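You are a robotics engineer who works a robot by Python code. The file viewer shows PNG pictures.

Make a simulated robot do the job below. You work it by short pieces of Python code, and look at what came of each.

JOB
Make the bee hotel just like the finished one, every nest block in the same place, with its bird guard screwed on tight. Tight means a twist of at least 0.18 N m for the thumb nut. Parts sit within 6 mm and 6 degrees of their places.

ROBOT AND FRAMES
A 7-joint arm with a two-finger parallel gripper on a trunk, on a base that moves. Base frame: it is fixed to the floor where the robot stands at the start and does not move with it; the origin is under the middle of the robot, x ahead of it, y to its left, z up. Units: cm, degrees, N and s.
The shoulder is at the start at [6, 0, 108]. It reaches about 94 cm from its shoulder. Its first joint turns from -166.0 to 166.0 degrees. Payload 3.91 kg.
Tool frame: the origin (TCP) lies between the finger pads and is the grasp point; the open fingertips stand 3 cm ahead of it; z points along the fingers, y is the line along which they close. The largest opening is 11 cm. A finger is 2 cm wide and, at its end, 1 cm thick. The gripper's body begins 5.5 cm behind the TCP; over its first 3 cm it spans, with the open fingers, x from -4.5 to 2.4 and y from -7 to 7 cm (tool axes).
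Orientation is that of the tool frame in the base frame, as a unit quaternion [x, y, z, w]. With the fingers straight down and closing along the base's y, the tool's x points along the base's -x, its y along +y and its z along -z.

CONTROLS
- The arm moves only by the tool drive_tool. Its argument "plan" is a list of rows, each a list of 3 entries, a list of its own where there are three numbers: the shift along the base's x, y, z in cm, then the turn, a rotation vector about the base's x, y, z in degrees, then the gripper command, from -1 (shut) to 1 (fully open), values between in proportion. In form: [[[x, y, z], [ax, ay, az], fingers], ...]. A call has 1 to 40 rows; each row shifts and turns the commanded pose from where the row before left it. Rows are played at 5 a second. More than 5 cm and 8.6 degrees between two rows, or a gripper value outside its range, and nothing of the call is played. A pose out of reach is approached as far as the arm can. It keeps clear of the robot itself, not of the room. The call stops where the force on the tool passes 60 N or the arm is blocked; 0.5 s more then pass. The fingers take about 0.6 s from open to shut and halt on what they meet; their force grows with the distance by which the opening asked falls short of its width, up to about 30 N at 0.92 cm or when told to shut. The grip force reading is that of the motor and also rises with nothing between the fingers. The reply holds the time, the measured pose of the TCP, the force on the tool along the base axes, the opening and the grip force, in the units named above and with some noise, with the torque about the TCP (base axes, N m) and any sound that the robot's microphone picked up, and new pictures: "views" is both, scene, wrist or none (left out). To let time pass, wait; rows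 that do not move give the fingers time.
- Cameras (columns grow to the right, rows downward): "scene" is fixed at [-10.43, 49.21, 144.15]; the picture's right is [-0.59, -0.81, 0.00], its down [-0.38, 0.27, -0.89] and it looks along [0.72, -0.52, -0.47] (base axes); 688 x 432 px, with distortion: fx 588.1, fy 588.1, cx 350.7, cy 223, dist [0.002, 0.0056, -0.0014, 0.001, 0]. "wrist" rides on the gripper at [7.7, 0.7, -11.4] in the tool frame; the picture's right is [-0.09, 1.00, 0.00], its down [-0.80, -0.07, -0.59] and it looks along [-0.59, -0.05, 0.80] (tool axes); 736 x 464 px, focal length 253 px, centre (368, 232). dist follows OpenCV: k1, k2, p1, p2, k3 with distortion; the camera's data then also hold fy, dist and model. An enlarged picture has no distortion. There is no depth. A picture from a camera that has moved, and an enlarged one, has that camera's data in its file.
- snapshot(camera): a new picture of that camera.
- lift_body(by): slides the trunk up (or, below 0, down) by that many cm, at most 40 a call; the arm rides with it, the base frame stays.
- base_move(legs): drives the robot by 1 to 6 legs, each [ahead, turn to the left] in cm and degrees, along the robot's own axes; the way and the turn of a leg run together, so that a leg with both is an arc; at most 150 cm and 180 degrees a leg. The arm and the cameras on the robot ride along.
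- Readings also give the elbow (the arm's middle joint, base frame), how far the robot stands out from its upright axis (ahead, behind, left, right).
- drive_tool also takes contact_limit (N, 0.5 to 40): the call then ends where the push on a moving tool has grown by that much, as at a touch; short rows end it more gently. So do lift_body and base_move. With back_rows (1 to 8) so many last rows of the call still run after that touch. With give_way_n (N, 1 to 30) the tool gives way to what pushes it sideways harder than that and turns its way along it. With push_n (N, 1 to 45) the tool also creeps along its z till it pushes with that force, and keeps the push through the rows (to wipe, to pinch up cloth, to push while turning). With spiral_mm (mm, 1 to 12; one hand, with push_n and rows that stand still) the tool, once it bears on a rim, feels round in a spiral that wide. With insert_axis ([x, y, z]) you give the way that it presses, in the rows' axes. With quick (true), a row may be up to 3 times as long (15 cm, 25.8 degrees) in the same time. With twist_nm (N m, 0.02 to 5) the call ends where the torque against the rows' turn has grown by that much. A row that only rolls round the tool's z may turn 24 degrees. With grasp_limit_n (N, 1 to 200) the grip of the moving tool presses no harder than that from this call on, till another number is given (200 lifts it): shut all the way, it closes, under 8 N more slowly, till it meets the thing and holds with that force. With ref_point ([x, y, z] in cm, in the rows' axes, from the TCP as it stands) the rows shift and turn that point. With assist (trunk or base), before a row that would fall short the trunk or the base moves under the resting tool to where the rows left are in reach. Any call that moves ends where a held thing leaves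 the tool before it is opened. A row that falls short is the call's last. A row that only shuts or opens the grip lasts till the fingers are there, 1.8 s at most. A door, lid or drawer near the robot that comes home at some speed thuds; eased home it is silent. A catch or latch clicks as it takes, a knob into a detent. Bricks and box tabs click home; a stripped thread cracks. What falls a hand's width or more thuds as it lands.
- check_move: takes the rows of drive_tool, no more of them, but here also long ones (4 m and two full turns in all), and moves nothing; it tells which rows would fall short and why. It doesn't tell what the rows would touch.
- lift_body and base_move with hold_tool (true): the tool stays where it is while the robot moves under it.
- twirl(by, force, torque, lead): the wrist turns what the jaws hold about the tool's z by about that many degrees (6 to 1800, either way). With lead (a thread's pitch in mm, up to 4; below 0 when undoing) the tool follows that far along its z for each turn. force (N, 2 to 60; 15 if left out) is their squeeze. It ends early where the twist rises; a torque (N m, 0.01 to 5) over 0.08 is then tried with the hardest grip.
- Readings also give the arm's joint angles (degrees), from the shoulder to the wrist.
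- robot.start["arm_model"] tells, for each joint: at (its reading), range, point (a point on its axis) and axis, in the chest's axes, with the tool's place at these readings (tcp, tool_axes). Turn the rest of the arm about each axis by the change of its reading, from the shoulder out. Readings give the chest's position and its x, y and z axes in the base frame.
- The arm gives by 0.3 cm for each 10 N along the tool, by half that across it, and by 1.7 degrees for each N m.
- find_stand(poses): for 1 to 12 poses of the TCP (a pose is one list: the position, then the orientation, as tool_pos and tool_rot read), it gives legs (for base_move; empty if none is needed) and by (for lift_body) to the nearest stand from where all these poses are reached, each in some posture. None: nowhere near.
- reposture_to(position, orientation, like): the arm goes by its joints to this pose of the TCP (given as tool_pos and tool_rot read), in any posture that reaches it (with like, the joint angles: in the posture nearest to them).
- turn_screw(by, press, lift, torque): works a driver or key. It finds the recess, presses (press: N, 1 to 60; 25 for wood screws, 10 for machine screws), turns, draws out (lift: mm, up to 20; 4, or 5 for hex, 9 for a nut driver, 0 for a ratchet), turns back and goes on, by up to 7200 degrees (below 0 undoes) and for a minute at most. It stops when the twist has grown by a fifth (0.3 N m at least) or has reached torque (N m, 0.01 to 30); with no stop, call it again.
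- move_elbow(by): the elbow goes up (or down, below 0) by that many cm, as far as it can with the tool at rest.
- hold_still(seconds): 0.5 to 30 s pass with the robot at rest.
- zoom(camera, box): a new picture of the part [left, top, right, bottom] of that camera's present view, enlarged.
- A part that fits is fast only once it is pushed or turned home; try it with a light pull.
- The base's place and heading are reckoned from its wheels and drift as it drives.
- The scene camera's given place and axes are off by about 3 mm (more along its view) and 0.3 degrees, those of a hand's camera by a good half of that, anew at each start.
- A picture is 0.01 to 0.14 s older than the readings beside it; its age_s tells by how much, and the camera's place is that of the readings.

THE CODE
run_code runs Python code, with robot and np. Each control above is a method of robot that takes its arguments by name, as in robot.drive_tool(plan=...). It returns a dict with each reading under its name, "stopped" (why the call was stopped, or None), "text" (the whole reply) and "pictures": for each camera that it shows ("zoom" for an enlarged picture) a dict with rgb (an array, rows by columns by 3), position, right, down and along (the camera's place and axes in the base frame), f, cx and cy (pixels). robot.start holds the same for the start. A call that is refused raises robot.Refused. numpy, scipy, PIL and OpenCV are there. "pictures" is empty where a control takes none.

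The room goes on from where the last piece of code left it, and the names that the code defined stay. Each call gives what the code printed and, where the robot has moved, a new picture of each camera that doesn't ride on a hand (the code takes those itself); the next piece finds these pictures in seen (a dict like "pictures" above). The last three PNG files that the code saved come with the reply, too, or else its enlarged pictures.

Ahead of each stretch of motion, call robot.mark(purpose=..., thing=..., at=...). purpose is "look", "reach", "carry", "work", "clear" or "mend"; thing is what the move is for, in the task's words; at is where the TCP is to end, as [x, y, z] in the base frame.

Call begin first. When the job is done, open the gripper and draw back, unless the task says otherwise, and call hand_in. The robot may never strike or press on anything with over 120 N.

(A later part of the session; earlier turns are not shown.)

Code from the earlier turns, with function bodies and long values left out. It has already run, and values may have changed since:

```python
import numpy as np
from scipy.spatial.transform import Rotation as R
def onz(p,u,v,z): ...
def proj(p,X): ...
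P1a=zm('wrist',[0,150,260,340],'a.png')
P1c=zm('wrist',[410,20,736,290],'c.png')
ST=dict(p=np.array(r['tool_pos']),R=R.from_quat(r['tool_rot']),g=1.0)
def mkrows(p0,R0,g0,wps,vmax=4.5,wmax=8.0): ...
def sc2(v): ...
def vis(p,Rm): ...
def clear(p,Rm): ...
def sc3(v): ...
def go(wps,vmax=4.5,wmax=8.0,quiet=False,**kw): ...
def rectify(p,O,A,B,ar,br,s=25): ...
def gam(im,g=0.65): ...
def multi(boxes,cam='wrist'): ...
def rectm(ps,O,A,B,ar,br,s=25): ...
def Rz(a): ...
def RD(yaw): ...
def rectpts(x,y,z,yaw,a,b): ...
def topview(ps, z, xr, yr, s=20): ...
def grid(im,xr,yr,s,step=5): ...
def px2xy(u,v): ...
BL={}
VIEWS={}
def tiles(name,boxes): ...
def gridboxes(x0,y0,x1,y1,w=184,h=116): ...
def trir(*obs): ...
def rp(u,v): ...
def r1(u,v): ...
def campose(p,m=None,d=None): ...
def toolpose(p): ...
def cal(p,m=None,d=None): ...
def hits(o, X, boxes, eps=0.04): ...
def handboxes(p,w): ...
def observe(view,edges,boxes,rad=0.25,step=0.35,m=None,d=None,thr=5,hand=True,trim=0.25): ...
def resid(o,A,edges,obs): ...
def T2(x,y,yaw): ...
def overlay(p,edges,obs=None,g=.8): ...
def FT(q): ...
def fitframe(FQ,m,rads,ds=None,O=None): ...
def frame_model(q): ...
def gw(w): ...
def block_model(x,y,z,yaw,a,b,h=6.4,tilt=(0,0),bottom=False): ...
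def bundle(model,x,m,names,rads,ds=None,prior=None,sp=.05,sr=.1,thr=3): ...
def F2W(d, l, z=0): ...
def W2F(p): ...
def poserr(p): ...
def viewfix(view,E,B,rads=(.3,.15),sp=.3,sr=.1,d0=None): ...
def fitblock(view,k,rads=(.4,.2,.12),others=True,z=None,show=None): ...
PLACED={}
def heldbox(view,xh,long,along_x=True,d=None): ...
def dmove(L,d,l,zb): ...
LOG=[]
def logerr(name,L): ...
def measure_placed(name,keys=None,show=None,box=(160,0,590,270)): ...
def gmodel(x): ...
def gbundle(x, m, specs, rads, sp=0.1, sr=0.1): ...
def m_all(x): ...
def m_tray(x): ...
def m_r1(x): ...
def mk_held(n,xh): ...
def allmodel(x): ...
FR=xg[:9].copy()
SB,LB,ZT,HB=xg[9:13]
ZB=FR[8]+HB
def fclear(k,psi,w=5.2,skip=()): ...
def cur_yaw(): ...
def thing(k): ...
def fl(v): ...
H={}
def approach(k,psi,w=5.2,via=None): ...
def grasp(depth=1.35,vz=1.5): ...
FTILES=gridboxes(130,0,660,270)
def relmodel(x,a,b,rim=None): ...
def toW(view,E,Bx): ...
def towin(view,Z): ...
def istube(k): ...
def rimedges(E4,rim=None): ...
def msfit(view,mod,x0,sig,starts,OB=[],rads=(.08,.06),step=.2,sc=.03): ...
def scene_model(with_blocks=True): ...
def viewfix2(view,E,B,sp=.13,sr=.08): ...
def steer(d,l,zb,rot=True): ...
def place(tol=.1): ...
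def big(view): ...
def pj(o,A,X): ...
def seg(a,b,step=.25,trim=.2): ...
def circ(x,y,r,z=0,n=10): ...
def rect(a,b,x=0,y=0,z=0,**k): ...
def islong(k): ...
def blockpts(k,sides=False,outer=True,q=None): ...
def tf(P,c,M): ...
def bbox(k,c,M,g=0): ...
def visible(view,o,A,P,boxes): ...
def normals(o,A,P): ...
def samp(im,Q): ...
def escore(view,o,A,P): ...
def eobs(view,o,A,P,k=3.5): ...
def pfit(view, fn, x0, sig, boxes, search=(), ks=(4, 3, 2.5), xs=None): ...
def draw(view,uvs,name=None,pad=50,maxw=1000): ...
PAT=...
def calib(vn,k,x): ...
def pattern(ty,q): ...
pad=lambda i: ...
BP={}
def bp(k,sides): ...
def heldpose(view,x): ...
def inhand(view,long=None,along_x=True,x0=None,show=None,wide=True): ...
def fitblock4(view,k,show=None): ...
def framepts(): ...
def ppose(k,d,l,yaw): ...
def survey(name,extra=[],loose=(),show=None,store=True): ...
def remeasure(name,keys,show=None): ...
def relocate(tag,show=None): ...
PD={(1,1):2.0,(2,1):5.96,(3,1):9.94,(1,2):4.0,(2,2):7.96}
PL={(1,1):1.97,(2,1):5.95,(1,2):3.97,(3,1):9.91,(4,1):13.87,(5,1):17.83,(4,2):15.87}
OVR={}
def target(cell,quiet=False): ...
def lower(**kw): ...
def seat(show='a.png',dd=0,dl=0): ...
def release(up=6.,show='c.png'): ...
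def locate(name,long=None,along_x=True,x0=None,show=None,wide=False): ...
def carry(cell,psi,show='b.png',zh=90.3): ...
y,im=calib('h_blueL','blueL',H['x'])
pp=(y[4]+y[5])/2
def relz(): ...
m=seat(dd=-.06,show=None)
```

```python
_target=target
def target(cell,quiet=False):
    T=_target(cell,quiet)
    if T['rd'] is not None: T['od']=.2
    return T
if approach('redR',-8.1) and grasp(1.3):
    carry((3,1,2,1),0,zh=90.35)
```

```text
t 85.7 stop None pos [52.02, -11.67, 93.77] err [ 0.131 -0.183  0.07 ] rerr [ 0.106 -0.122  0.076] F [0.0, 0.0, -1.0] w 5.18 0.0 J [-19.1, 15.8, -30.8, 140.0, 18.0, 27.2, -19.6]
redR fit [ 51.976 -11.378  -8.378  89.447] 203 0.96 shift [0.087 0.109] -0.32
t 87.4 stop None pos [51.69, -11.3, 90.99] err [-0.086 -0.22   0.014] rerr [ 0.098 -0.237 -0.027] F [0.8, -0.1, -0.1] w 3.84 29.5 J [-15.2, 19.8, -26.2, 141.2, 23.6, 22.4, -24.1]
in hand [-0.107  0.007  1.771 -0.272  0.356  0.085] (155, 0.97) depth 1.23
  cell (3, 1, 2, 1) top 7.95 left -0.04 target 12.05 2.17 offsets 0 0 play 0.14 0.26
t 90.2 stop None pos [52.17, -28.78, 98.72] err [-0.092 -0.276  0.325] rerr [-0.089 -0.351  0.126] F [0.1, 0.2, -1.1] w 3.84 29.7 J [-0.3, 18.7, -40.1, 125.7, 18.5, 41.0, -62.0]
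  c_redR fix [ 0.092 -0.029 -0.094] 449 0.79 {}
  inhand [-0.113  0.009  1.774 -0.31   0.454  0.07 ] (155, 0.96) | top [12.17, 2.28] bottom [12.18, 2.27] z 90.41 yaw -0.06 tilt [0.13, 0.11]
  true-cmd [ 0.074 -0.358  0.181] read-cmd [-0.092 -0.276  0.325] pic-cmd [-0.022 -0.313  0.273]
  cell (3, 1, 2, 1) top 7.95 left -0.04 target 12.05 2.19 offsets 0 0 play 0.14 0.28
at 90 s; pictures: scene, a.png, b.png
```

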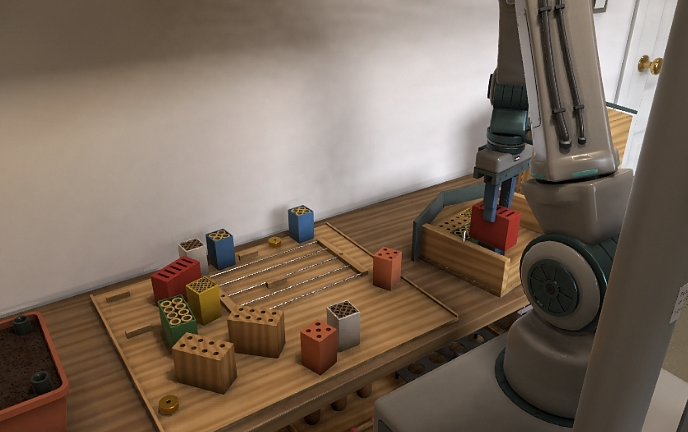

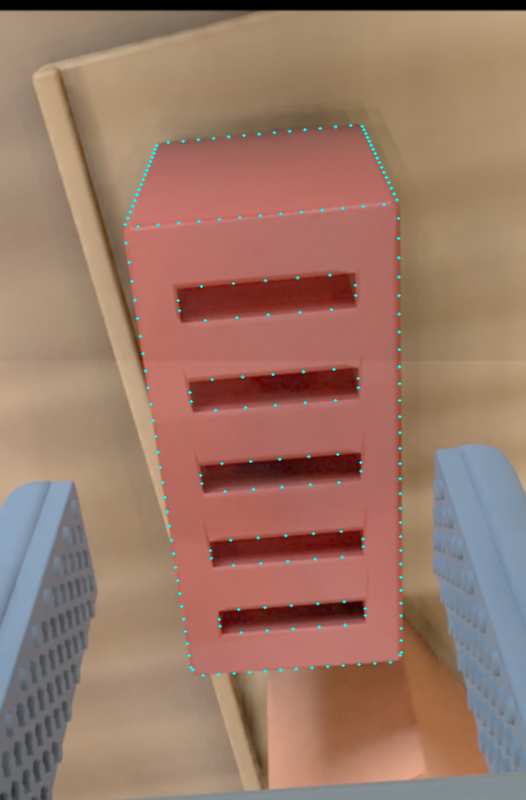

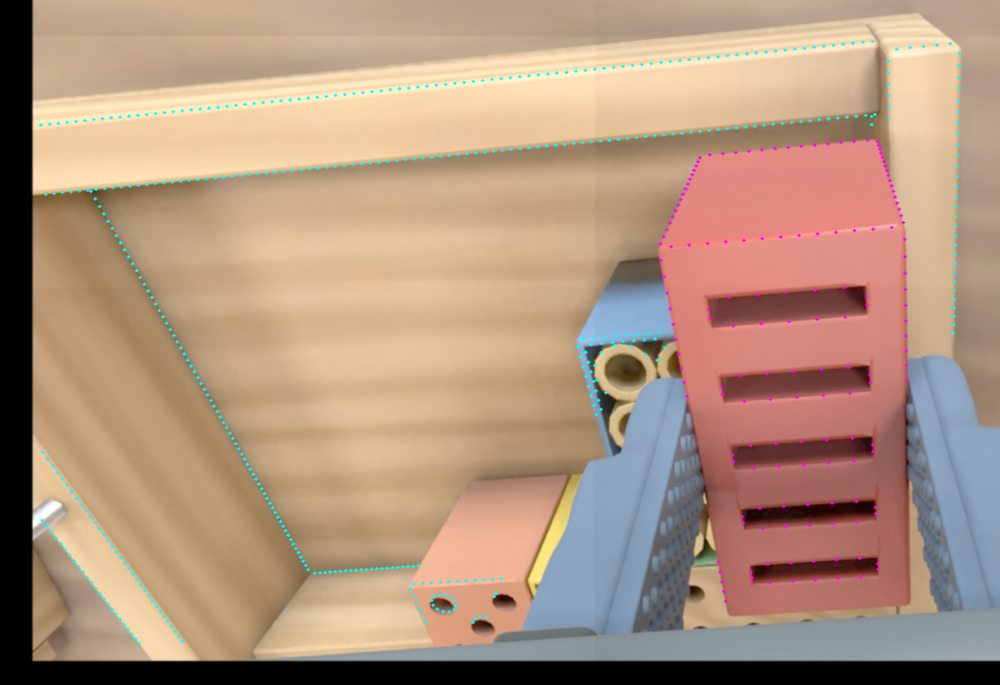

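```python
def step(d,l,zb,tag,show=None,rot=False,limit=5,v=1.,still=1):
    mv,R1=steer(d,l,zb,rot=rot);p0=ST['p'].copy();print('step',mv)
    kw=dict(contact_limit=limit) if limit else {}
    r=go([(p0+mv*[1,1,.3],R1,None,v),(p0+mv,None,None,v)]+[(p0+mv,None)]*still,**kw);H['F']=np.array(r.get('mean force',r['wrist_force']))
    relocate(tag,show);return not r['stopped']
ok=step(12.15,2.25,88.4,'e',show='a.png')
```

```text
step [ 0.025  0.023 -2.009]
t 91.4 stop None pos [52.27, -28.69, 96.62] err [-0.017 -0.209  0.234] rerr [-0.097 -0.237  0.012] F [-0.6, -0.5, -0.2] w 3.84 30.4 J [1.9, 21.3, -37.9, 126.6, 21.4, 38.1, -64.4]
  e_redR fix [ 0.187 -0.008 -0.024] 297 0.81 {}
  inhand [-0.114  0.008  1.775 -0.328  0.45   0.061] (155, 0.95) | top [12.16, 2.33] bottom [12.17, 2.3] z 88.34 yaw -0.05 tilt [0.25, 0.18]
  true-cmd [ 0.07  -0.43   0.123] read-cmd [-0.017 -0.209  0.234] pic-cmd [-0.117 -0.402  0.146]
  cell (3, 1, 2, 1) top 7.95 left -0.04 target 12.05 2.19 offsets 0 0 play 0.14 0.28
at 91 s; pictures: scene, a.png
```

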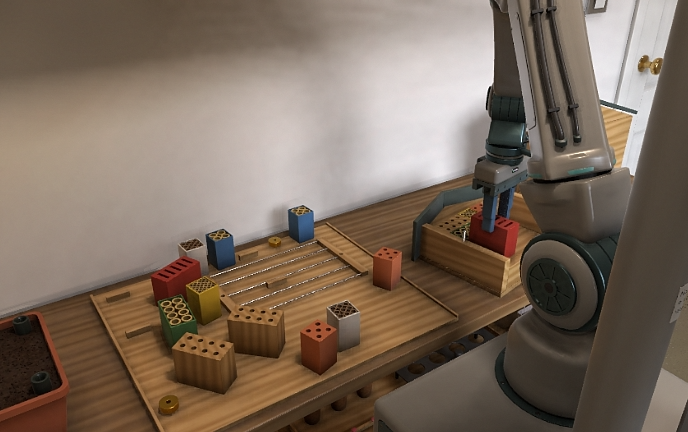

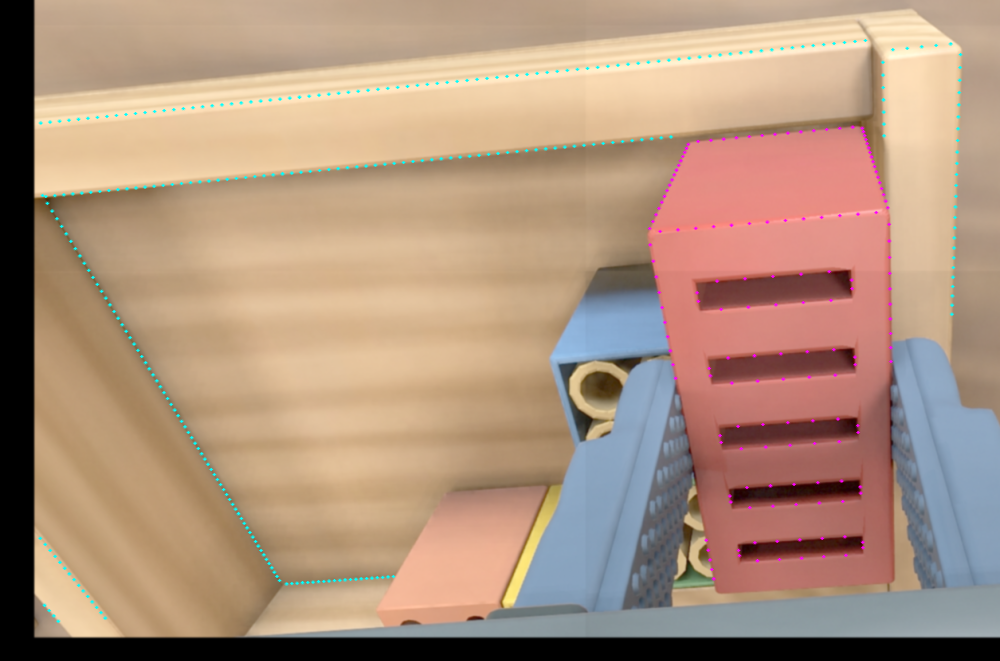

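```python
def sink(d,l,tag='f',show='a.png',limit=6,first=.15):
    mv,R1=steer(d,l,relz(),rot=False);p0=ST['p'].copy();print('sink',mv)
    L=H['L'];lat=F2W(d,l)-L['bot']*[1,1,0];mv[:2]=lat[:2]
    r=go([(p0+np.r_[mv[:2],-first],R1,None,1),(p0+mv,None,None,1.),(p0+mv,None),(p0+mv,None)],contact_limit=limit);H['F']=np.array(r.get('mean force',r['wrist_force']))
    relocate(tag,show);print('force',H['F'],'relz',relz());return not r['stopped']
ok=sink(11.99,2.1)
```

```text
sink [ 0.141  0.239 -3.631]
t 93.6 stop None pos [52.38, -28.62, 92.88] err [-0.058 -0.364  0.124] rerr [-0.089 -0.351  0.012] F [0.1, 0.3, -0.8] w 3.84 29.6 J [5.7, 25.7, -33.4, 127.9, 26.4, 32.8, -68.5]
  f_redR fix [ 0.142  0.021 -0.161] 200 0.94 {}
  inhand [-0.123  0.003  1.792 -0.314  0.232 -0.028] (155, 0.82) | top [11.97, 2.16] bottom [11.96, 2.13] z 84.63 yaw 0.06 tilt [0.22, -0.02]
  true-cmd [ 0.07  -0.451  0.063] read-cmd [-0.058 -0.364  0.124] pic-cmd [-0.075 -0.472  0.221]
  cell (3, 1, 2, 1) top 7.95 left -0.04 target 12.05 2.19 offsets 0 0 play 0.14 0.28
force [-0.11 -0.39 -0.72] relz 84.71018347888572
at 94 s; pictures: scene, a.png
```

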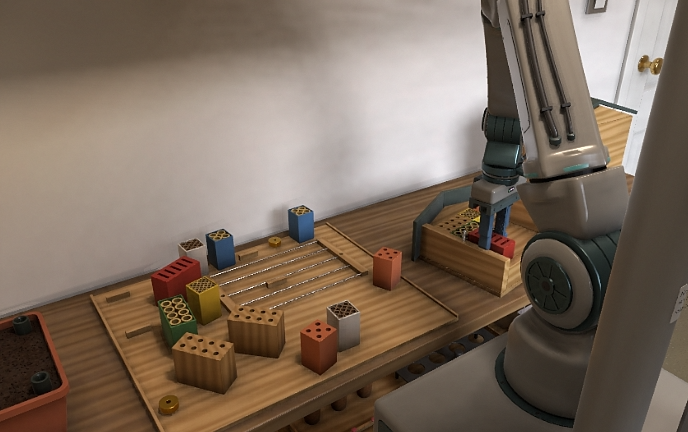

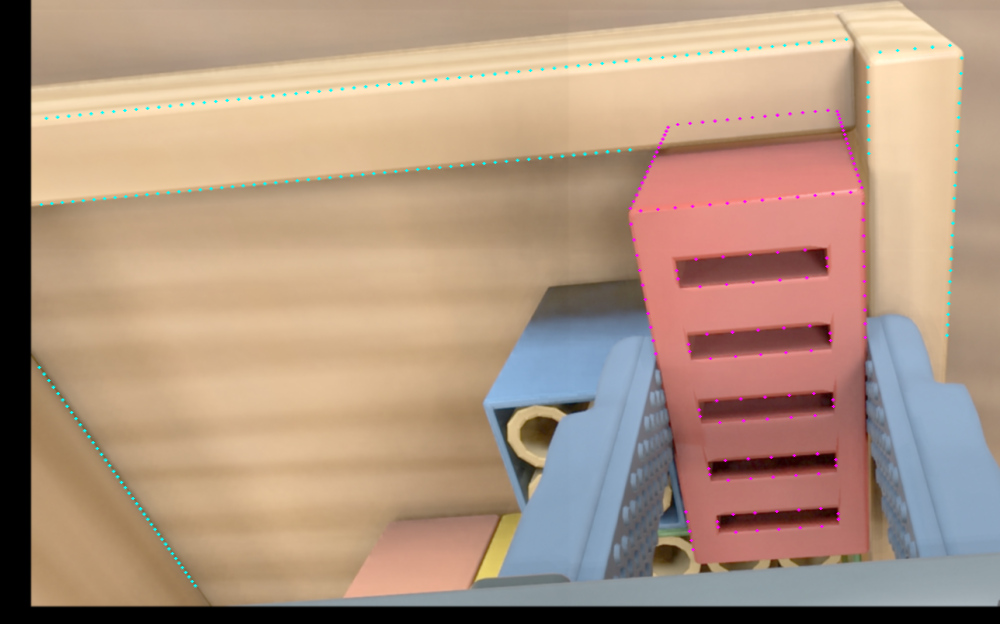

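```python
release()
print({k:fl([v['d'],v['l'],v['yaw']]) for k,v in PLACED.items()})
if approach('woodM',43.6) and grasp(1.3):
    carry((2,3,2,1),0)
```

```text
t 95.1 stop None pos [52.43, -28.67, 98.94] err [-0.008 -0.414  0.184] rerr [-0.097 -0.237  0.012] F [-0.7, 0.6, 0.5] w 5.22 0.1 J [-1.2, 18.7, -41.0, 125.3, 18.7, 41.6, -61.9]
  r_redR fix [-0.092  0.051 -0.104] 980 0.87 {'redR': ([11.98, 2.12, 0.04], [0.01, -0.02, -0.02])}
{'woodR': [1.94, 4.01, -0.12], 'yellowF': [2.0, 9.95, -0.53], 'orangeL': [2.08, 13.92, -0.53], 'greenR': [5.96, 4.19, 0.69], 'blueL': [9.86, 6.36, 0.23], 'redR': [11.98, 2.12, 0.04]}
t 98.0 stop None pos [58.41, 17.05, 93.61] err [-0.219 -0.106 -0.09 ] rerr [ 0.128 -0.319  0.194] F [-0.2, -0.1, 0.0] w 5.22 0.1 J [-48.1, 28.0, -18.9, 117.1, 14.5, 36.8, -25.0]
woodM fit [58.81  17.293 43.289 89.524] 229 0.9 shift [0.181 0.138] -0.34
t 99.6 stop None pos [58.75, 17.13, 91.07] err [-0.136 -0.453  0.013] rerr [-0.022 -0.255  0.189] F [-1.5, -0.7, 1.7] w 3.85 30.7 J [-46.8, 31.4, -17.3, 117.0, 16.1, 33.6, -25.6]
in hand [-0.048  0.01   1.687 -0.258  0.346  0.029] (181, 0.82) depth 1.31
  cell (2, 3, 2, 1) top 3.97 left 8.31 target 7.96 9.91 offsets 0.35 0.7 play None None
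t 103.8 stop None pos [57.3, -36.64, 98.25] err [-0.174 -0.381 -0.011] rerr [ 0.009 -0.114  0.012] F [-0.3, 0.3, -1.4] w 3.85 29.9 J [9.8, 30.5, -37.5, 108.8, 24.4, 48.8, -69.4]
  c_woodM fix [-0.023 -0.113  0.002] 1274 0.78 {'greenR': ([6.0, 4.18, 0.74], [0.05, -0.02, 0.05]), 'redR': ([12.06, 2.09, 0.07], [0.08, -0.03, 0.02])}
  inhand [-0.06   0.01   1.698 -0.396  0.419  0.029] (181, 0.93) | top [8.46, 10.89] bottom [8.48, 10.84] z 90.22 yaw 0.16 tilt [0.4, 0.32]
  true-cmd [-0.119 -0.557  0.053] read-cmd [-0.174 -0.381 -0.011] pic-cmd [-0.106 -0.455  0.044]
  cell (2, 3, 2, 1) top 3.97 left 8.3 target 7.96 9.91 offsets 0.35 0.69 play None None
at 104 s; pictures: scene, c.png, a.png, b.png
```

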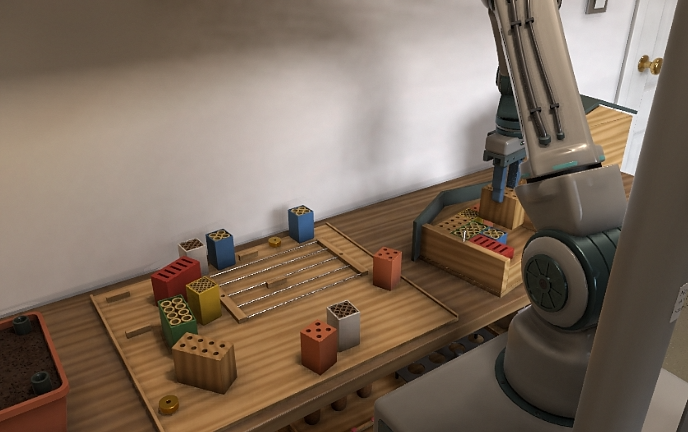

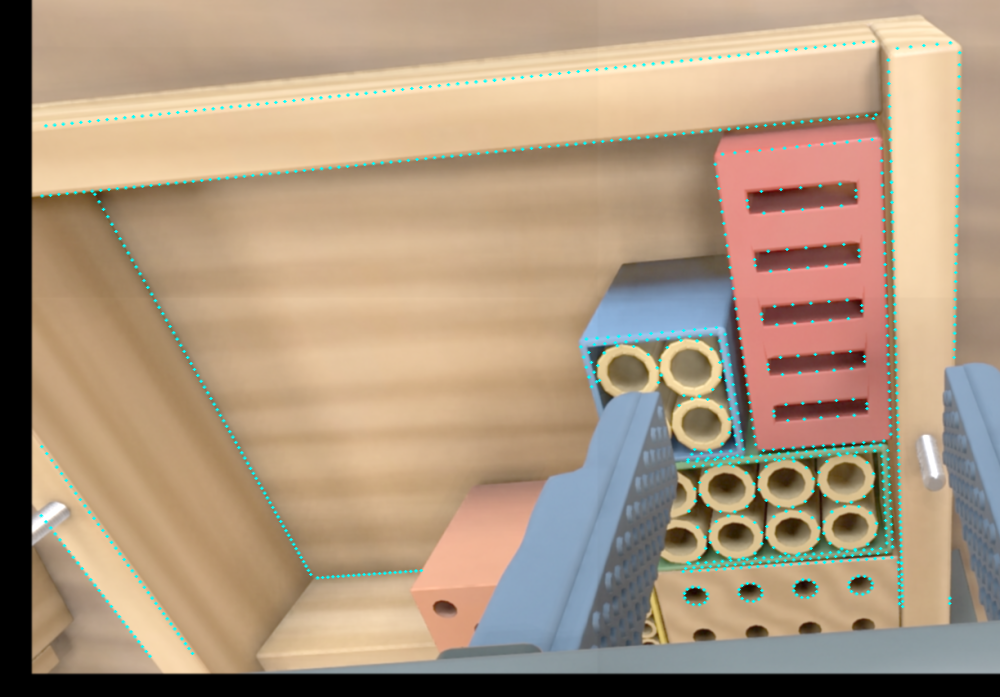

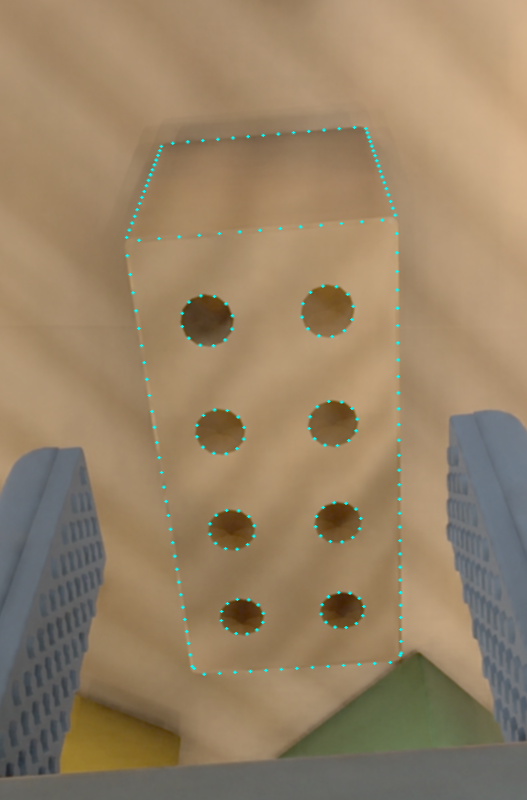

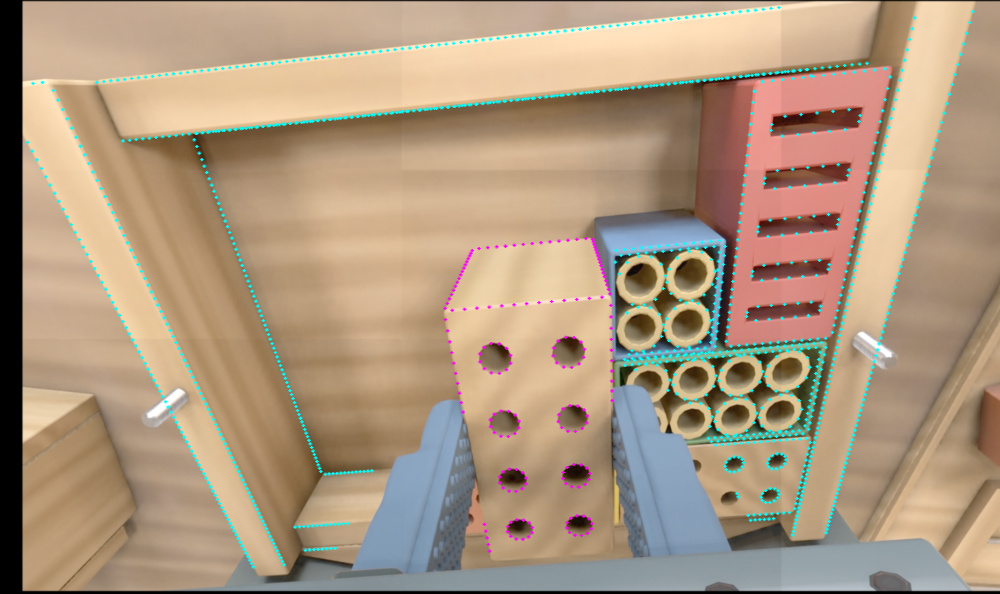

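```python
H['pushed']=['greenR','blueL']
if lower():
    m=seat(dd=-.01,dl=-.02)
```

```text
t 105.2 stop None pos [57.53, -36.15, 92.98] err [-0.136 -0.289  0.074] rerr [0.207 0.046 0.14 ] F [0.7, 0.6, -1.6] w 3.85 30.2 J [11.5, 35.7, -34.5, 110.9, 29.5, 42.4, -72.9]
  d_woodM fix [ 0.115  0.007 -0.072] 956 0.8 {'redR': ([12.02, 2.06, 0.04], [-0.04, -0.03, -0.03])}
  inhand [-0.07   0.009  1.709 -0.418  0.497  0.04 ] (181, 0.92) | top [8.12, 10.41] bottom [8.16, 10.37] z 84.88 yaw 0.1 tilt [0.29, 0.44]
  true-cmd [-0.061 -0.425  0.076] read-cmd [-0.136 -0.289  0.074] pic-cmd [-0.17  -0.433  0.152]
  cell (2, 3, 2, 1) top 3.97 left 8.28 target 7.96 9.91 offsets 0.35 0.67 play None None
seat move [ 0.116  0.519 -0.412]
t 106.0 stop None pos [57.75, -35.75, 92.49] err [-0.032 -0.408 -0.005] rerr [0.084 0.152 0.14 ] F [-0.8, -1.4, 0.3] w 3.85 30.0 J [11.1, 35.9, -34.2, 111.3, 29.7, 41.7, -72.6]
  s_woodM fix [ 0.015 -0.039 -0.096] 889 0.84 {'greenR': ([5.93, 4.08, 0.2], [-0.06, -0.1, -0.55]), 'blueL': ([9.83, 6.07, 0.04], [-0.05, -0.25, -0.19])}
  inhand [-0.072  0.008  1.713 -0.401  0.513  0.037] (181, 0.91) | top [7.95, 10.04] bottom [8.0, 10.01] z 84.5 yaw 0.11 tilt [0.24, 0.45]
  true-cmd [-0.068 -0.556  0.114] read-cmd [-0.032 -0.408 -0.005] pic-cmd [-0.061 -0.504  0.225]
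  cell (2, 3, 2, 1) top 3.97 left 8.03 target 7.96 9.91 offsets 0.35 0.42 play None None
  off target [0.015 0.113] release z 84.52 force [-0.94 -1.21  0.31]
at 106 s; pictures: scene, a.png
```

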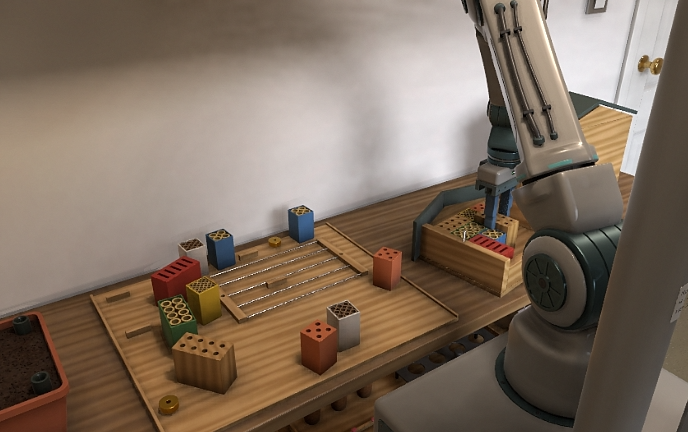

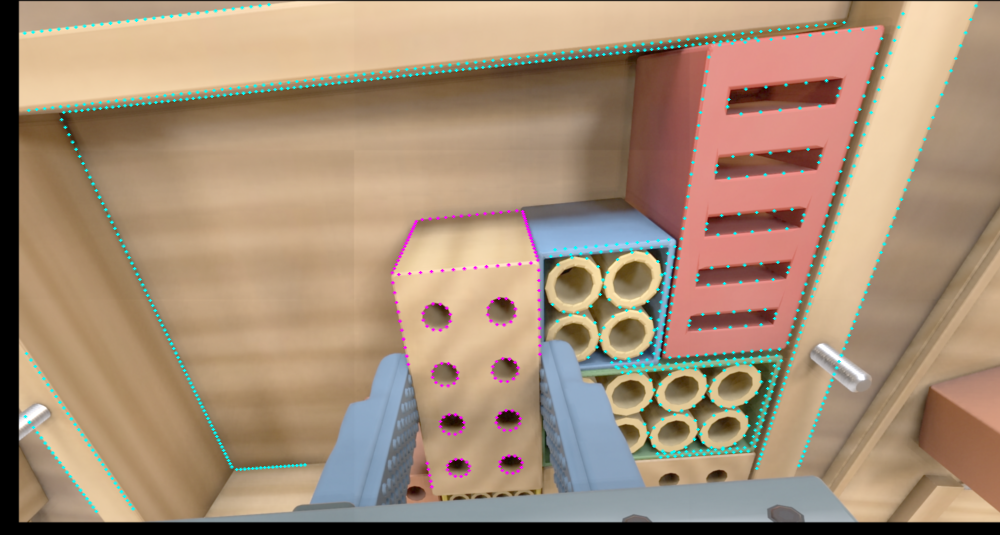

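```python
def carry(cell,psi,show='b.png',zh=90.3):
    k=H['k'];T=target(cell);H['T']=T;H['ppsi']=psi;H['pushed']=[];xh=H['xh'];R1=RD(FR[2]+psi)
    off=R1.apply(xh[:3]+[0,0,HB]);ff=np.median([g[2] for g in LOG if g[0][0]=='c'][-3:],0)
    hov=F2W(T['d']+T['od'],T['l']+T['ol'],zh)-off-ff
    robot.mark(purpose='carry',thing=thing(k),at=fl(F2W(T['d'],T['l'],ZB+3.2)))
    p0=ST['p'].copy();y0=cur_yaw();u=hov-p0;u[2]=0;n=np.linalg.norm(u);u/=n;zc=hov[2]+2.6
    wps=[(p0+[0,0,1.5],None,None,1.5),(p0+[0,0,7.3],None,None,3),(np.r_[(p0+u*2.5)[:2],zc],RD(y0+np.clip(FR[2]+psi-y0,-5,5))),(np.r_[(hov-u*2.2)[:2],zc],R1,None,4.2),(np.r_[hov[:2],zc-.5],None),(hov,None,None,1.1),(hov,None)]
    r=go(wps);del BL[k]
    assert not r['stopped']
    relocate('c',show);H['xh']=H['L']['xh']
def state(): print({k:fl([v['d'],v['l'],v['yaw']]) for k,v in PLACED.items()})
release();state()
if approach('whiteF',-93.9) and grasp(1.3):
    carry((2,4,1,1),-90)
```

```text
t 107.3 stop None pos [57.6, -35.58, 98.72] err [-0.182 -0.238  0.225] rerr [-0.005 -0.2   -0.088] F [-0.6, 0.0, 0.4] w 5.15 0.1 J [8.0, 29.6, -37.9, 109.7, 24.1, 48.3, -67.8]
  r_woodM fix [0.064 0.064 0.028] 1775 0.78 {'greenR': ([5.9, 3.97, 0.17], [-0.03, -0.1, -0.03]), 'blueL': ([9.81, 5.98, -0.13], [-0.03, -0.09, -0.17]), 'woodM': ([7.91, 9.92, 0.11], [-0.07, -0.1, 0.0])}
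{'woodR': [1.98, 3.98, 0.12], 'yellowF': [1.99, 9.95, -0.48], 'orangeL': [2.06, 13.88, -0.6], 'greenR': [5.9, 3.97, 0.17], 'blueL': [9.81, 5.98, -0.13], 'redR': [12.02, 2.07, 0.01], 'woodM': [7.91, 9.92, 0.11]}
t 110.8 stop None pos [51.85, 5.0, 93.76] err [-0.113 -0.328  0.06 ] rerr [-0.324  0.011  0.335] F [0.0, -0.1, -0.2] w 5.15 0.1 J [-75.7, 29.4, -63.1, 137.4, 45.3, 37.5, 69.8]
whiteF fit [51.972  5.751 -4.794 89.302] 221 0.8 shift [0.01  0.423] -0.92
t 112.5 stop None pos [51.92, 5.71, 91.07] err [-0.217 -0.256  0.005] rerr [-0.493 -0.14   0.005] F [0.0, -0.7, -0.3] w 3.82 30.1 J [-71.3, 32.5, -57.0, 137.5, 51.3, 34.8, 67.3]
in hand [ 0.016  0.017  1.77   0.379  0.055 -0.039] (176, 0.76) depth 1.23
  cell (2, 4, 1, 1) top 4.03 left 11.88 target 5.96 13.87 offsets 0.37 0.31 play None None
t 116.3 stop None pos [60.15, -39.53, 98.48] err [ 0.035 -0.183  0.069] rerr [-0.063 -0.248  0.168] F [0.1, 0.3, -0.3] w 3.82 30.2 J [3.0, 41.3, -52.1, 100.1, 38.2, 57.8, 10.9]
  c_whiteF fix [ 0.119  0.138 -0.215] 1170 0.79 {'orangeL': ([2.02, 13.94, -0.59], [-0.04, 0.05, 0.0]), 'woodM': ([7.96, 9.9, 0.02], [0.05, -0.02, -0.08])}
  inhand [ 0.044  0.022  1.742  0.523 -0.204 -0.104] (176, 0.81) | top [6.09, 14.22] bottom [6.14, 14.26] z 90.24 yaw 0.19 tilt [-0.46, 0.36]
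  true-cmd [ 0.118 -0.429 -0.041] read-cmd [ 0.035 -0.183  0.069] pic-cmd [-0.001 -0.564  0.173]
  cell (2, 4, 1, 1) top 3.99 left 11.85 target 5.96 13.87 offsets 0.35 0.28 play None None
at 116 s; pictures: scene, c.png, a.png, b.png
```

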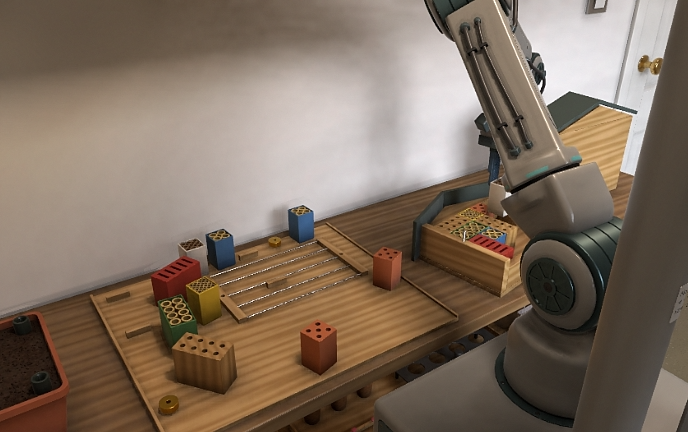

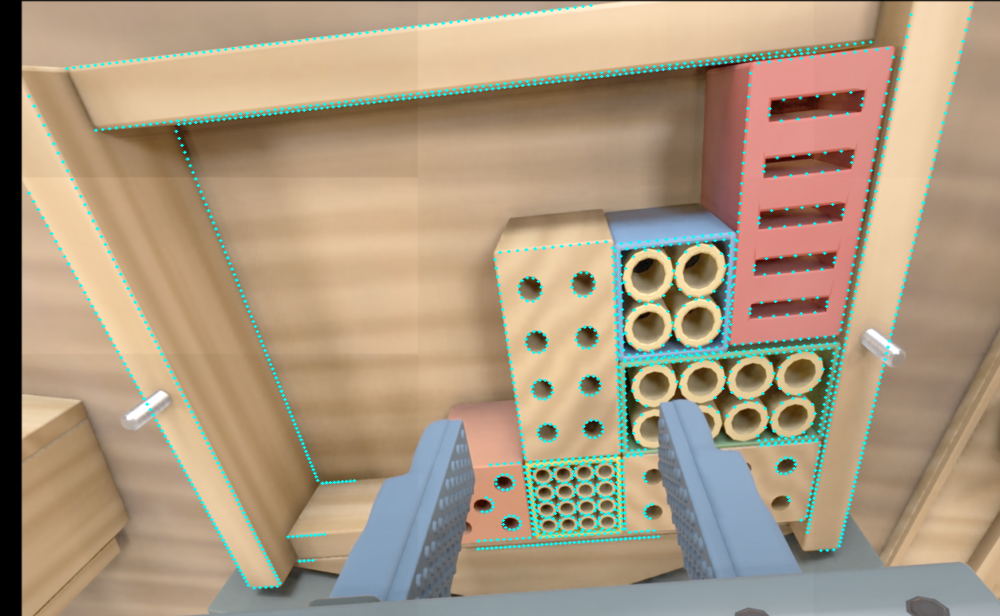

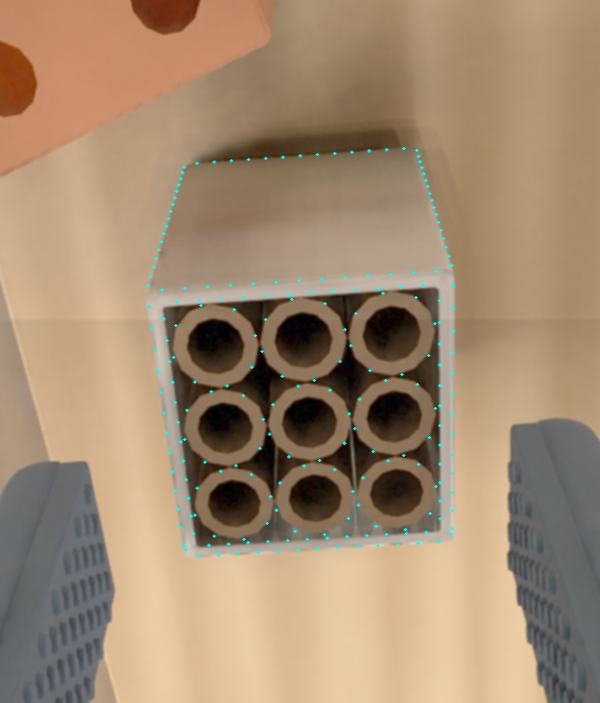

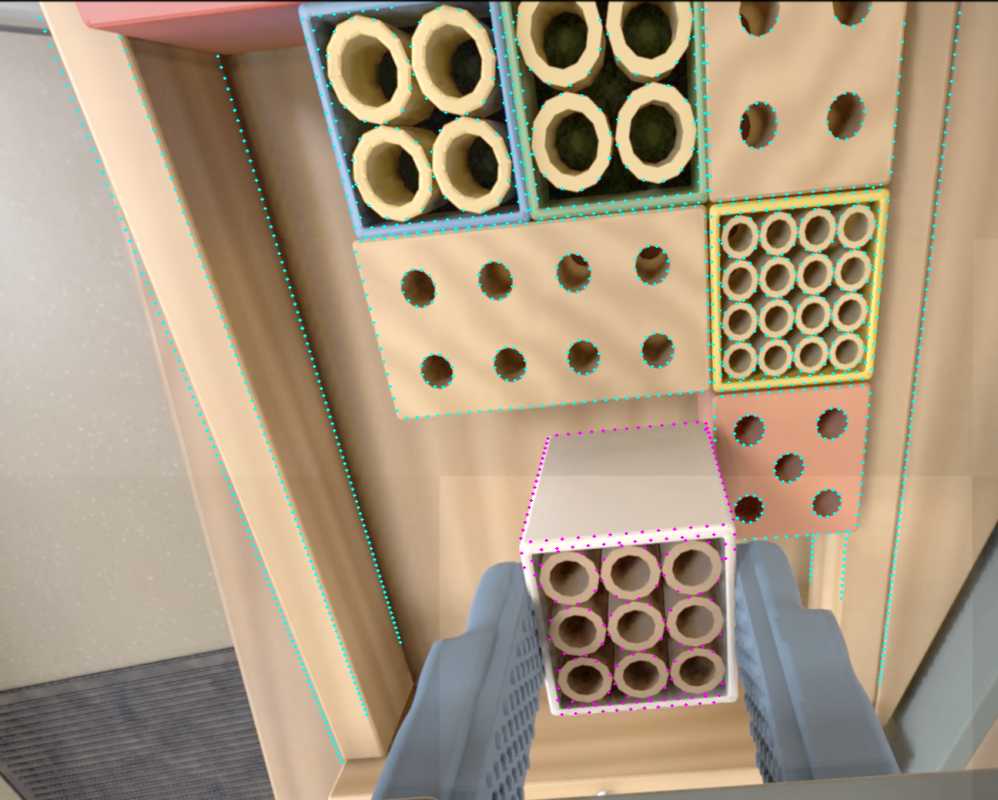

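```python
def place(dd=0,dl=0):
    if lower():
        m=seat('a.png',dd,dl)
        if m.max()<.13 and m.min()>-.2 and np.hypot(*H['F'][:2])<1.9 and H['F'][2]<2: release();state();return True
    return False
if place():
    if approach('redL',-66.1) and grasp(1.3):
        carry((1,5,2,1),0)
```

```text
t 117.6 stop None pos [59.95, -39.44, 93.1] err [-0.03  -0.232  0.1  ] rerr [-0.307  0.095  0.154] F [0.3, 0.4, 0.9] w 3.82 29.6 J [5.6, 45.1, -47.6, 102.6, 42.1, 51.6, 8.0]
  d_whiteF fix [-0.018  0.06  -0.06 ] 1086 0.7 {}
  inhand [ 0.041  0.023  1.739  0.518 -0.674 -0.086] (176, 0.64) | top [6.3, 14.02] bottom [6.34, 14.12] z 84.91 yaw 0.13 tilt [-0.93, 0.19]
  true-cmd [ 0.011 -0.397  0.037] read-cmd [-0.03  -0.232  0.1  ] pic-cmd [ 0.024 -0.442  0.087]
  cell (2, 4, 1, 1) top 3.96 left 11.87 target 5.96 13.87 offsets 0.35 0.3 play None None
seat move [ 0.326  0.249 -0.481]
t 118.5 stop None pos [60.14, -39.32, 92.59] err [-0.167 -0.361  0.071] rerr [-0.382  0.008  0.154] F [0.1, -0.7, 0.2] w 3.82 29.9 J [5.6, 45.6, -47.2, 102.4, 42.4, 51.3, 8.1]
  s_whiteF fix [ 0.084 -0.006 -0.04 ] 1055 0.69 {}
  inhand [ 0.04   0.024  1.74   0.47  -0.643 -0.138] (176, 0.62) | top [6.0, 13.9] bottom [6.03, 13.99] z 84.5 yaw 0.26 tilt [-0.9, 0.12]
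  true-cmd [-0.039 -0.482  0.119] read-cmd [-0.167 -0.361  0.071] pic-cmd [-0.116 -0.451  0.142]
  cell (2, 4, 1, 1) top 3.95 left 11.89 target 5.96 13.87 offsets 0.35 0.32 play None None
  off target [0.055 0.076] release z 84.47 force [-0.01  0.09 -0.29]
t 120.0 stop None pos [60.07, -39.23, 98.67] err [-0.237 -0.271  0.151] rerr [-0.295 -0.067  0.154] F [0.3, -0.6, 0.7] w 5.21 0.0 J [2.3, 40.9, -52.4, 100.6, 37.9, 57.7, 11.3]
  r_whiteF fix [ 0.083 -0.055 -0.087] 1400 0.79 {'whiteF': ([6.07, 13.97, 0.34], [0.06, 0.02, 0.08])}
{'woodR': [1.96, 3.99, -0.12], 'yellowF': [1.99, 9.93, -0.46], 'orangeL': [2.02, 13.97, -0.43], 'greenR': [5.89, 3.98, 0.04], 'blueL': [9.82, 5.99, -0.12], 'redR': [12.02, 2.09, -0.08], 'woodM': [7.96, 9.92, -0.24], 'whiteF': [6.07, 13.97, 0.34]}
t 123.6 stop None pos [78.62, 21.58, 93.75] err [-0.138 -0.549  0.05 ] rerr [-0.187 -0.288  0.182] F [0.5, -0.2, -0.9] w 5.21 0.1 J [-49.3, 59.2, -44.4, 69.2, 40.4, 66.8, 69.3]
redL fit [ 79.014  22.487 -66.694  89.532] 203 0.97 shift [0.256 0.358] -0.56
t 125.2 stop None pos [79.08, 22.63, 91.07] err [-0.17  -0.339 -0.056] rerr [-0.222 -0.128  0.216] F [0.4, -0.7, 0.6] w 3.84 30.2 J [-48.6, 62.1, -43.2, 66.8, 41.2, 65.7, 70.8]
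in hand [-0.067  0.013  1.794  0.189  0.44   0.1  ] (155, 0.94) depth 1.21
  cell (1, 5, 2, 1) top 0.0 left 15.93 target 4.0 17.83 offsets 0.35 0.4 play None None
t 130.2 stop None pos [62.4, -43.35, 98.38] err [-0.035 -0.315 -0.055] rerr [-0.22  -0.131  0.012] F [0.1, -0.7, 0.1] w 3.84 29.9 J [18.3, 39.8, -33.3, 90.9, 24.9, 56.6, -68.9]
  c_redL fix [ 0.025  0.031 -0.051] 1615 0.8 {'woodR': ([1.94, 3.94, -0.03], [-0.02, -0.05, 0.09]), 'redR': ([12.03, 2.05, 0.09], [0.01, -0.04, 0.16])}
  inhand [-0.077  0.015  1.809  0.256  0.519  0.1  ] (155, 0.95) | top [4.43, 18.16] bottom [4.46, 18.2] z 90.22 yaw 0.04 tilt [-0.44, 0.19]
  true-cmd [-0.037 -0.369 -0.01 ] read-cmd [-0.035 -0.315 -0.055] pic-cmd [-0.067 -0.39   0.039]
  cell (1, 5, 2, 1) top 0.0 left 15.95 target 4.0 17.83 offsets 0.35 0.42 play None None
at 130 s; pictures: scene, c.png, a.png, b.png
```

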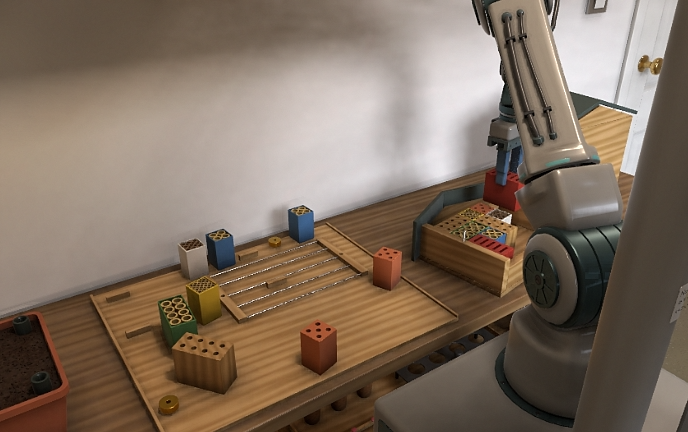

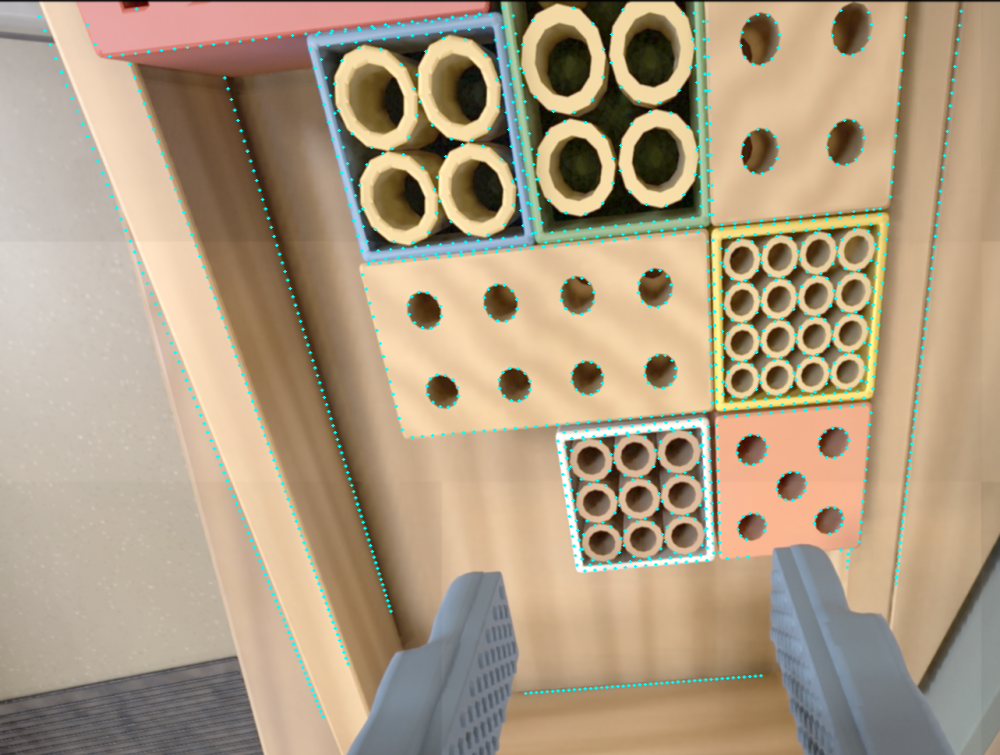

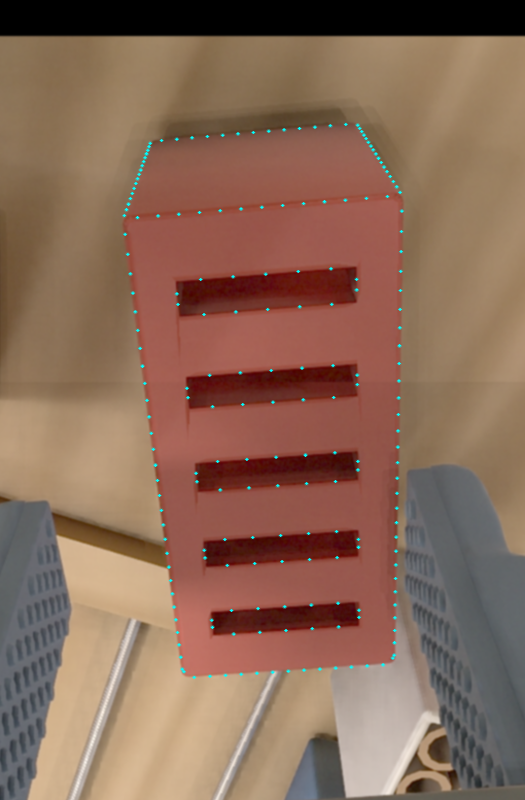

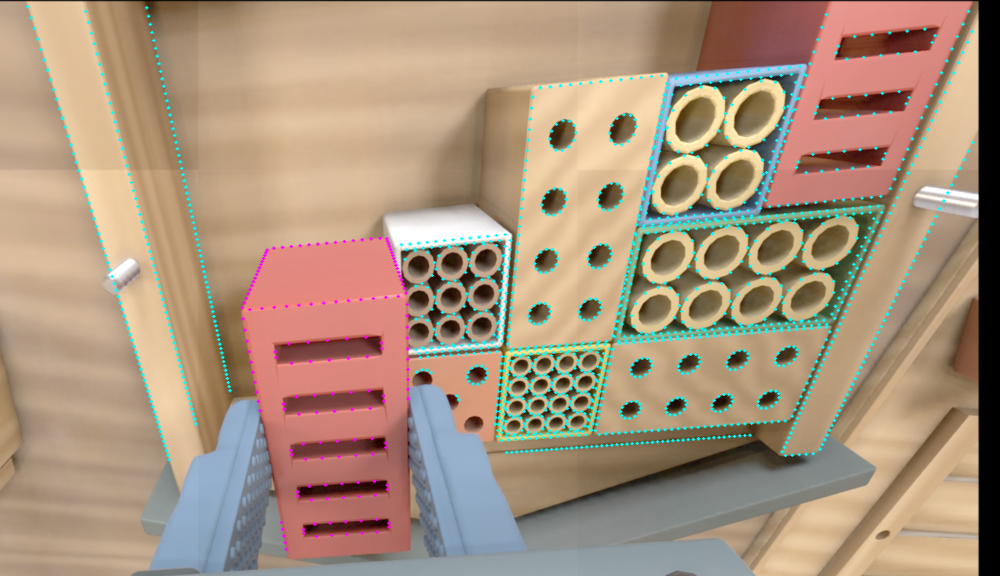

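```python
for k,b in BL.items():
    b['xy']=b['xy']+([.22,.33] if b['xy'][1]>14 else [.12,.2] if b['xy'][1]>0 else [.08,.1])
    if k in('blueM','blueR','whiteB'): b['xy']=b['xy']+[.1,0]
FFA=np.array([.13,.3,0])
def approach(k,psi,w=5.2,via=None):
    b=BL[k];p0=ST['p'].copy();y0=cur_yaw();t=np.r_[b['xy'],93.7]+FFA
    robot.mark(purpose='reach',thing=thing(k),at=fl([*b['xy'],ZT+1.75]))
    u=p0[:2]-b['xy'];u/=np.linalg.norm(u);pre=np.r_[t[:2]+u*1.2,96.4]
    r=go((via or [])+[(pre,RD(psi),gw(w)),(t,None,None,1.5)],vmax=4.6,wmax=8.3)
    assert not r['stopped']
    tiles('h_'+k,gridboxes(270,70,460,270));v=VIEWS['h_'+k]
    x,n,q=fitblock4(v,k,show='a.png');print(k,'fit',x,n,round(q,2),'shift',x[:2]-b['xy'],round(x[2]-b['yaw'],2))
    H.update(k=k,psi=psi+x[2]-b['yaw'],x=x,ok=(q>.6 and n>45 and np.linalg.norm(x[:2]-b['xy'])<.8),long=bool(b['long']))
    return H['ok']
H['pushed']=['whiteF','orangeL']
ok=place(dd=0,dl=-.08)
print(ok)
# wall distance from stored views, at table height
for z in (82.0,82.3): print(z,onz(cal(P1c),480,411,z),onz(cal(P1c),730,396,z),onz(cal(P1a),375,335,z))
print(robot.check_move(plan=mkrows(ST['p'],ST['R'],ST['g'],[(np.r_[BL['blueR']['xy'],97],RD(1.7)),(np.r_[BL['blueR']['xy'],91],None)]))['text'])
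```

```text
t 131.4 stop None pos [62.52, -43.35, 92.93] err [-0.1   -0.337 -0.039] rerr [ 0.148 -0.22   0.041] F [0.4, 0.5, -1.6] w 3.84 30.3 J [19.8, 44.6, -31.1, 92.2, 28.4, 51.3, -71.3]
  d_redL fix [ 0.111 -0.013 -0.063] 1358 0.76 {}
  inhand [-0.077  0.013  1.811  0.267  0.508  0.101] (155, 0.94) | top [4.17, 18.23] bottom [4.17, 18.24] z 84.74 yaw -0.06 tilt [-0.04, -0.05]
  true-cmd [ 0.04  -0.436 -0.02 ] read-cmd [-0.1   -0.337 -0.039] pic-cmd [-0.082 -0.426  0.035]
  cell (1, 5, 2, 1) top 0.0 left 15.94 target 4.0 17.83 offsets 0.35 0.41 play None None
seat move [ 0.094  0.504 -0.387]
t 132.3 stop None pos [62.6, -42.83, 92.65] err [-0.114 -0.321  0.068] rerr [ 0.033 -0.229  0.155] F [0.3, -1.6, -0.6] w 3.84 30.3 J [19.3, 44.4, -31.0, 93.1, 28.5, 50.3, -71.1]
  s_redL fix [-0.053  0.021 -0.067] 1331 0.79 {'yellowF': ([1.94, 9.9, -0.08], [-0.03, -0.05, 0.32]), 'whiteF': ([6.01, 13.81, 0.29], [-0.03, -0.17, -0.13])}
  inhand [-0.072  0.016  1.8    0.23   0.518  0.176] (155, 0.95) | top [4.04, 17.72] bottom [4.03, 17.75] z 84.46 yaw -0.08 tilt [-0.19, -0.11]
  true-cmd [ 0.008 -0.415  0.072] read-cmd [-0.114 -0.321  0.068] pic-cmd [ 0.053 -0.442  0.134]
  cell (1, 5, 2, 1) top 0.0 left 15.88 target 4.0 17.83 offsets 0.35 0.35 play None None
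  off target [ 0.03  -0.094] release z 84.41 force [-0.01 -1.35 -0.32]
t 134.0 stop None pos [62.55, -42.82, 98.59] err [-0.164 -0.311  0.008] rerr [ 0.147 -0.221  0.155] F [0.5, -0.2, 0.0] w 5.22 0.1 J [17.2, 39.8, -34.5, 91.1, 26.1, 57.2, -69.4]
  r_redL fix [ 0.196  0.114 -0.132] 1830 0.81 {'orangeL': ([1.96, 13.8, 0.49], [-0.05, -0.12, 0.86]), 'whiteF': ([6.03, 13.8, 0.18], [0.02, -0.0, -0.11]), 'redL': ([3.96, 17.75, 0.07], [-0.07, 0.02, 0.15])}
{'woodR': [1.91, 3.92, 0.05], 'yellowF': [1.95, 9.88, -0.07], 'orangeL': [1.96, 13.8, 0.49], 'greenR': [5.86, 3.98, 0.11], 'blueL': [9.79, 5.97, -0.04], 'redR': [12.01, 2.02, 0.23], 'woodM': [7.9, 9.85, 0.0], 'whiteF': [6.03, 13.8, 0.18], 'redL': [3.96, 17.75, 0.07]}
True
82.0 [92.264 26.729 82.   ] [92.958 60.308 82.   ] [ 90.703 -84.825  82.   ]
82.3 [91.953 26.406 82.3  ] [92.642 59.767 82.3  ] [ 90.402 -84.418  82.3  ]
every row is in reach
at 134 s; pictures: scene, a.png, c.png
```

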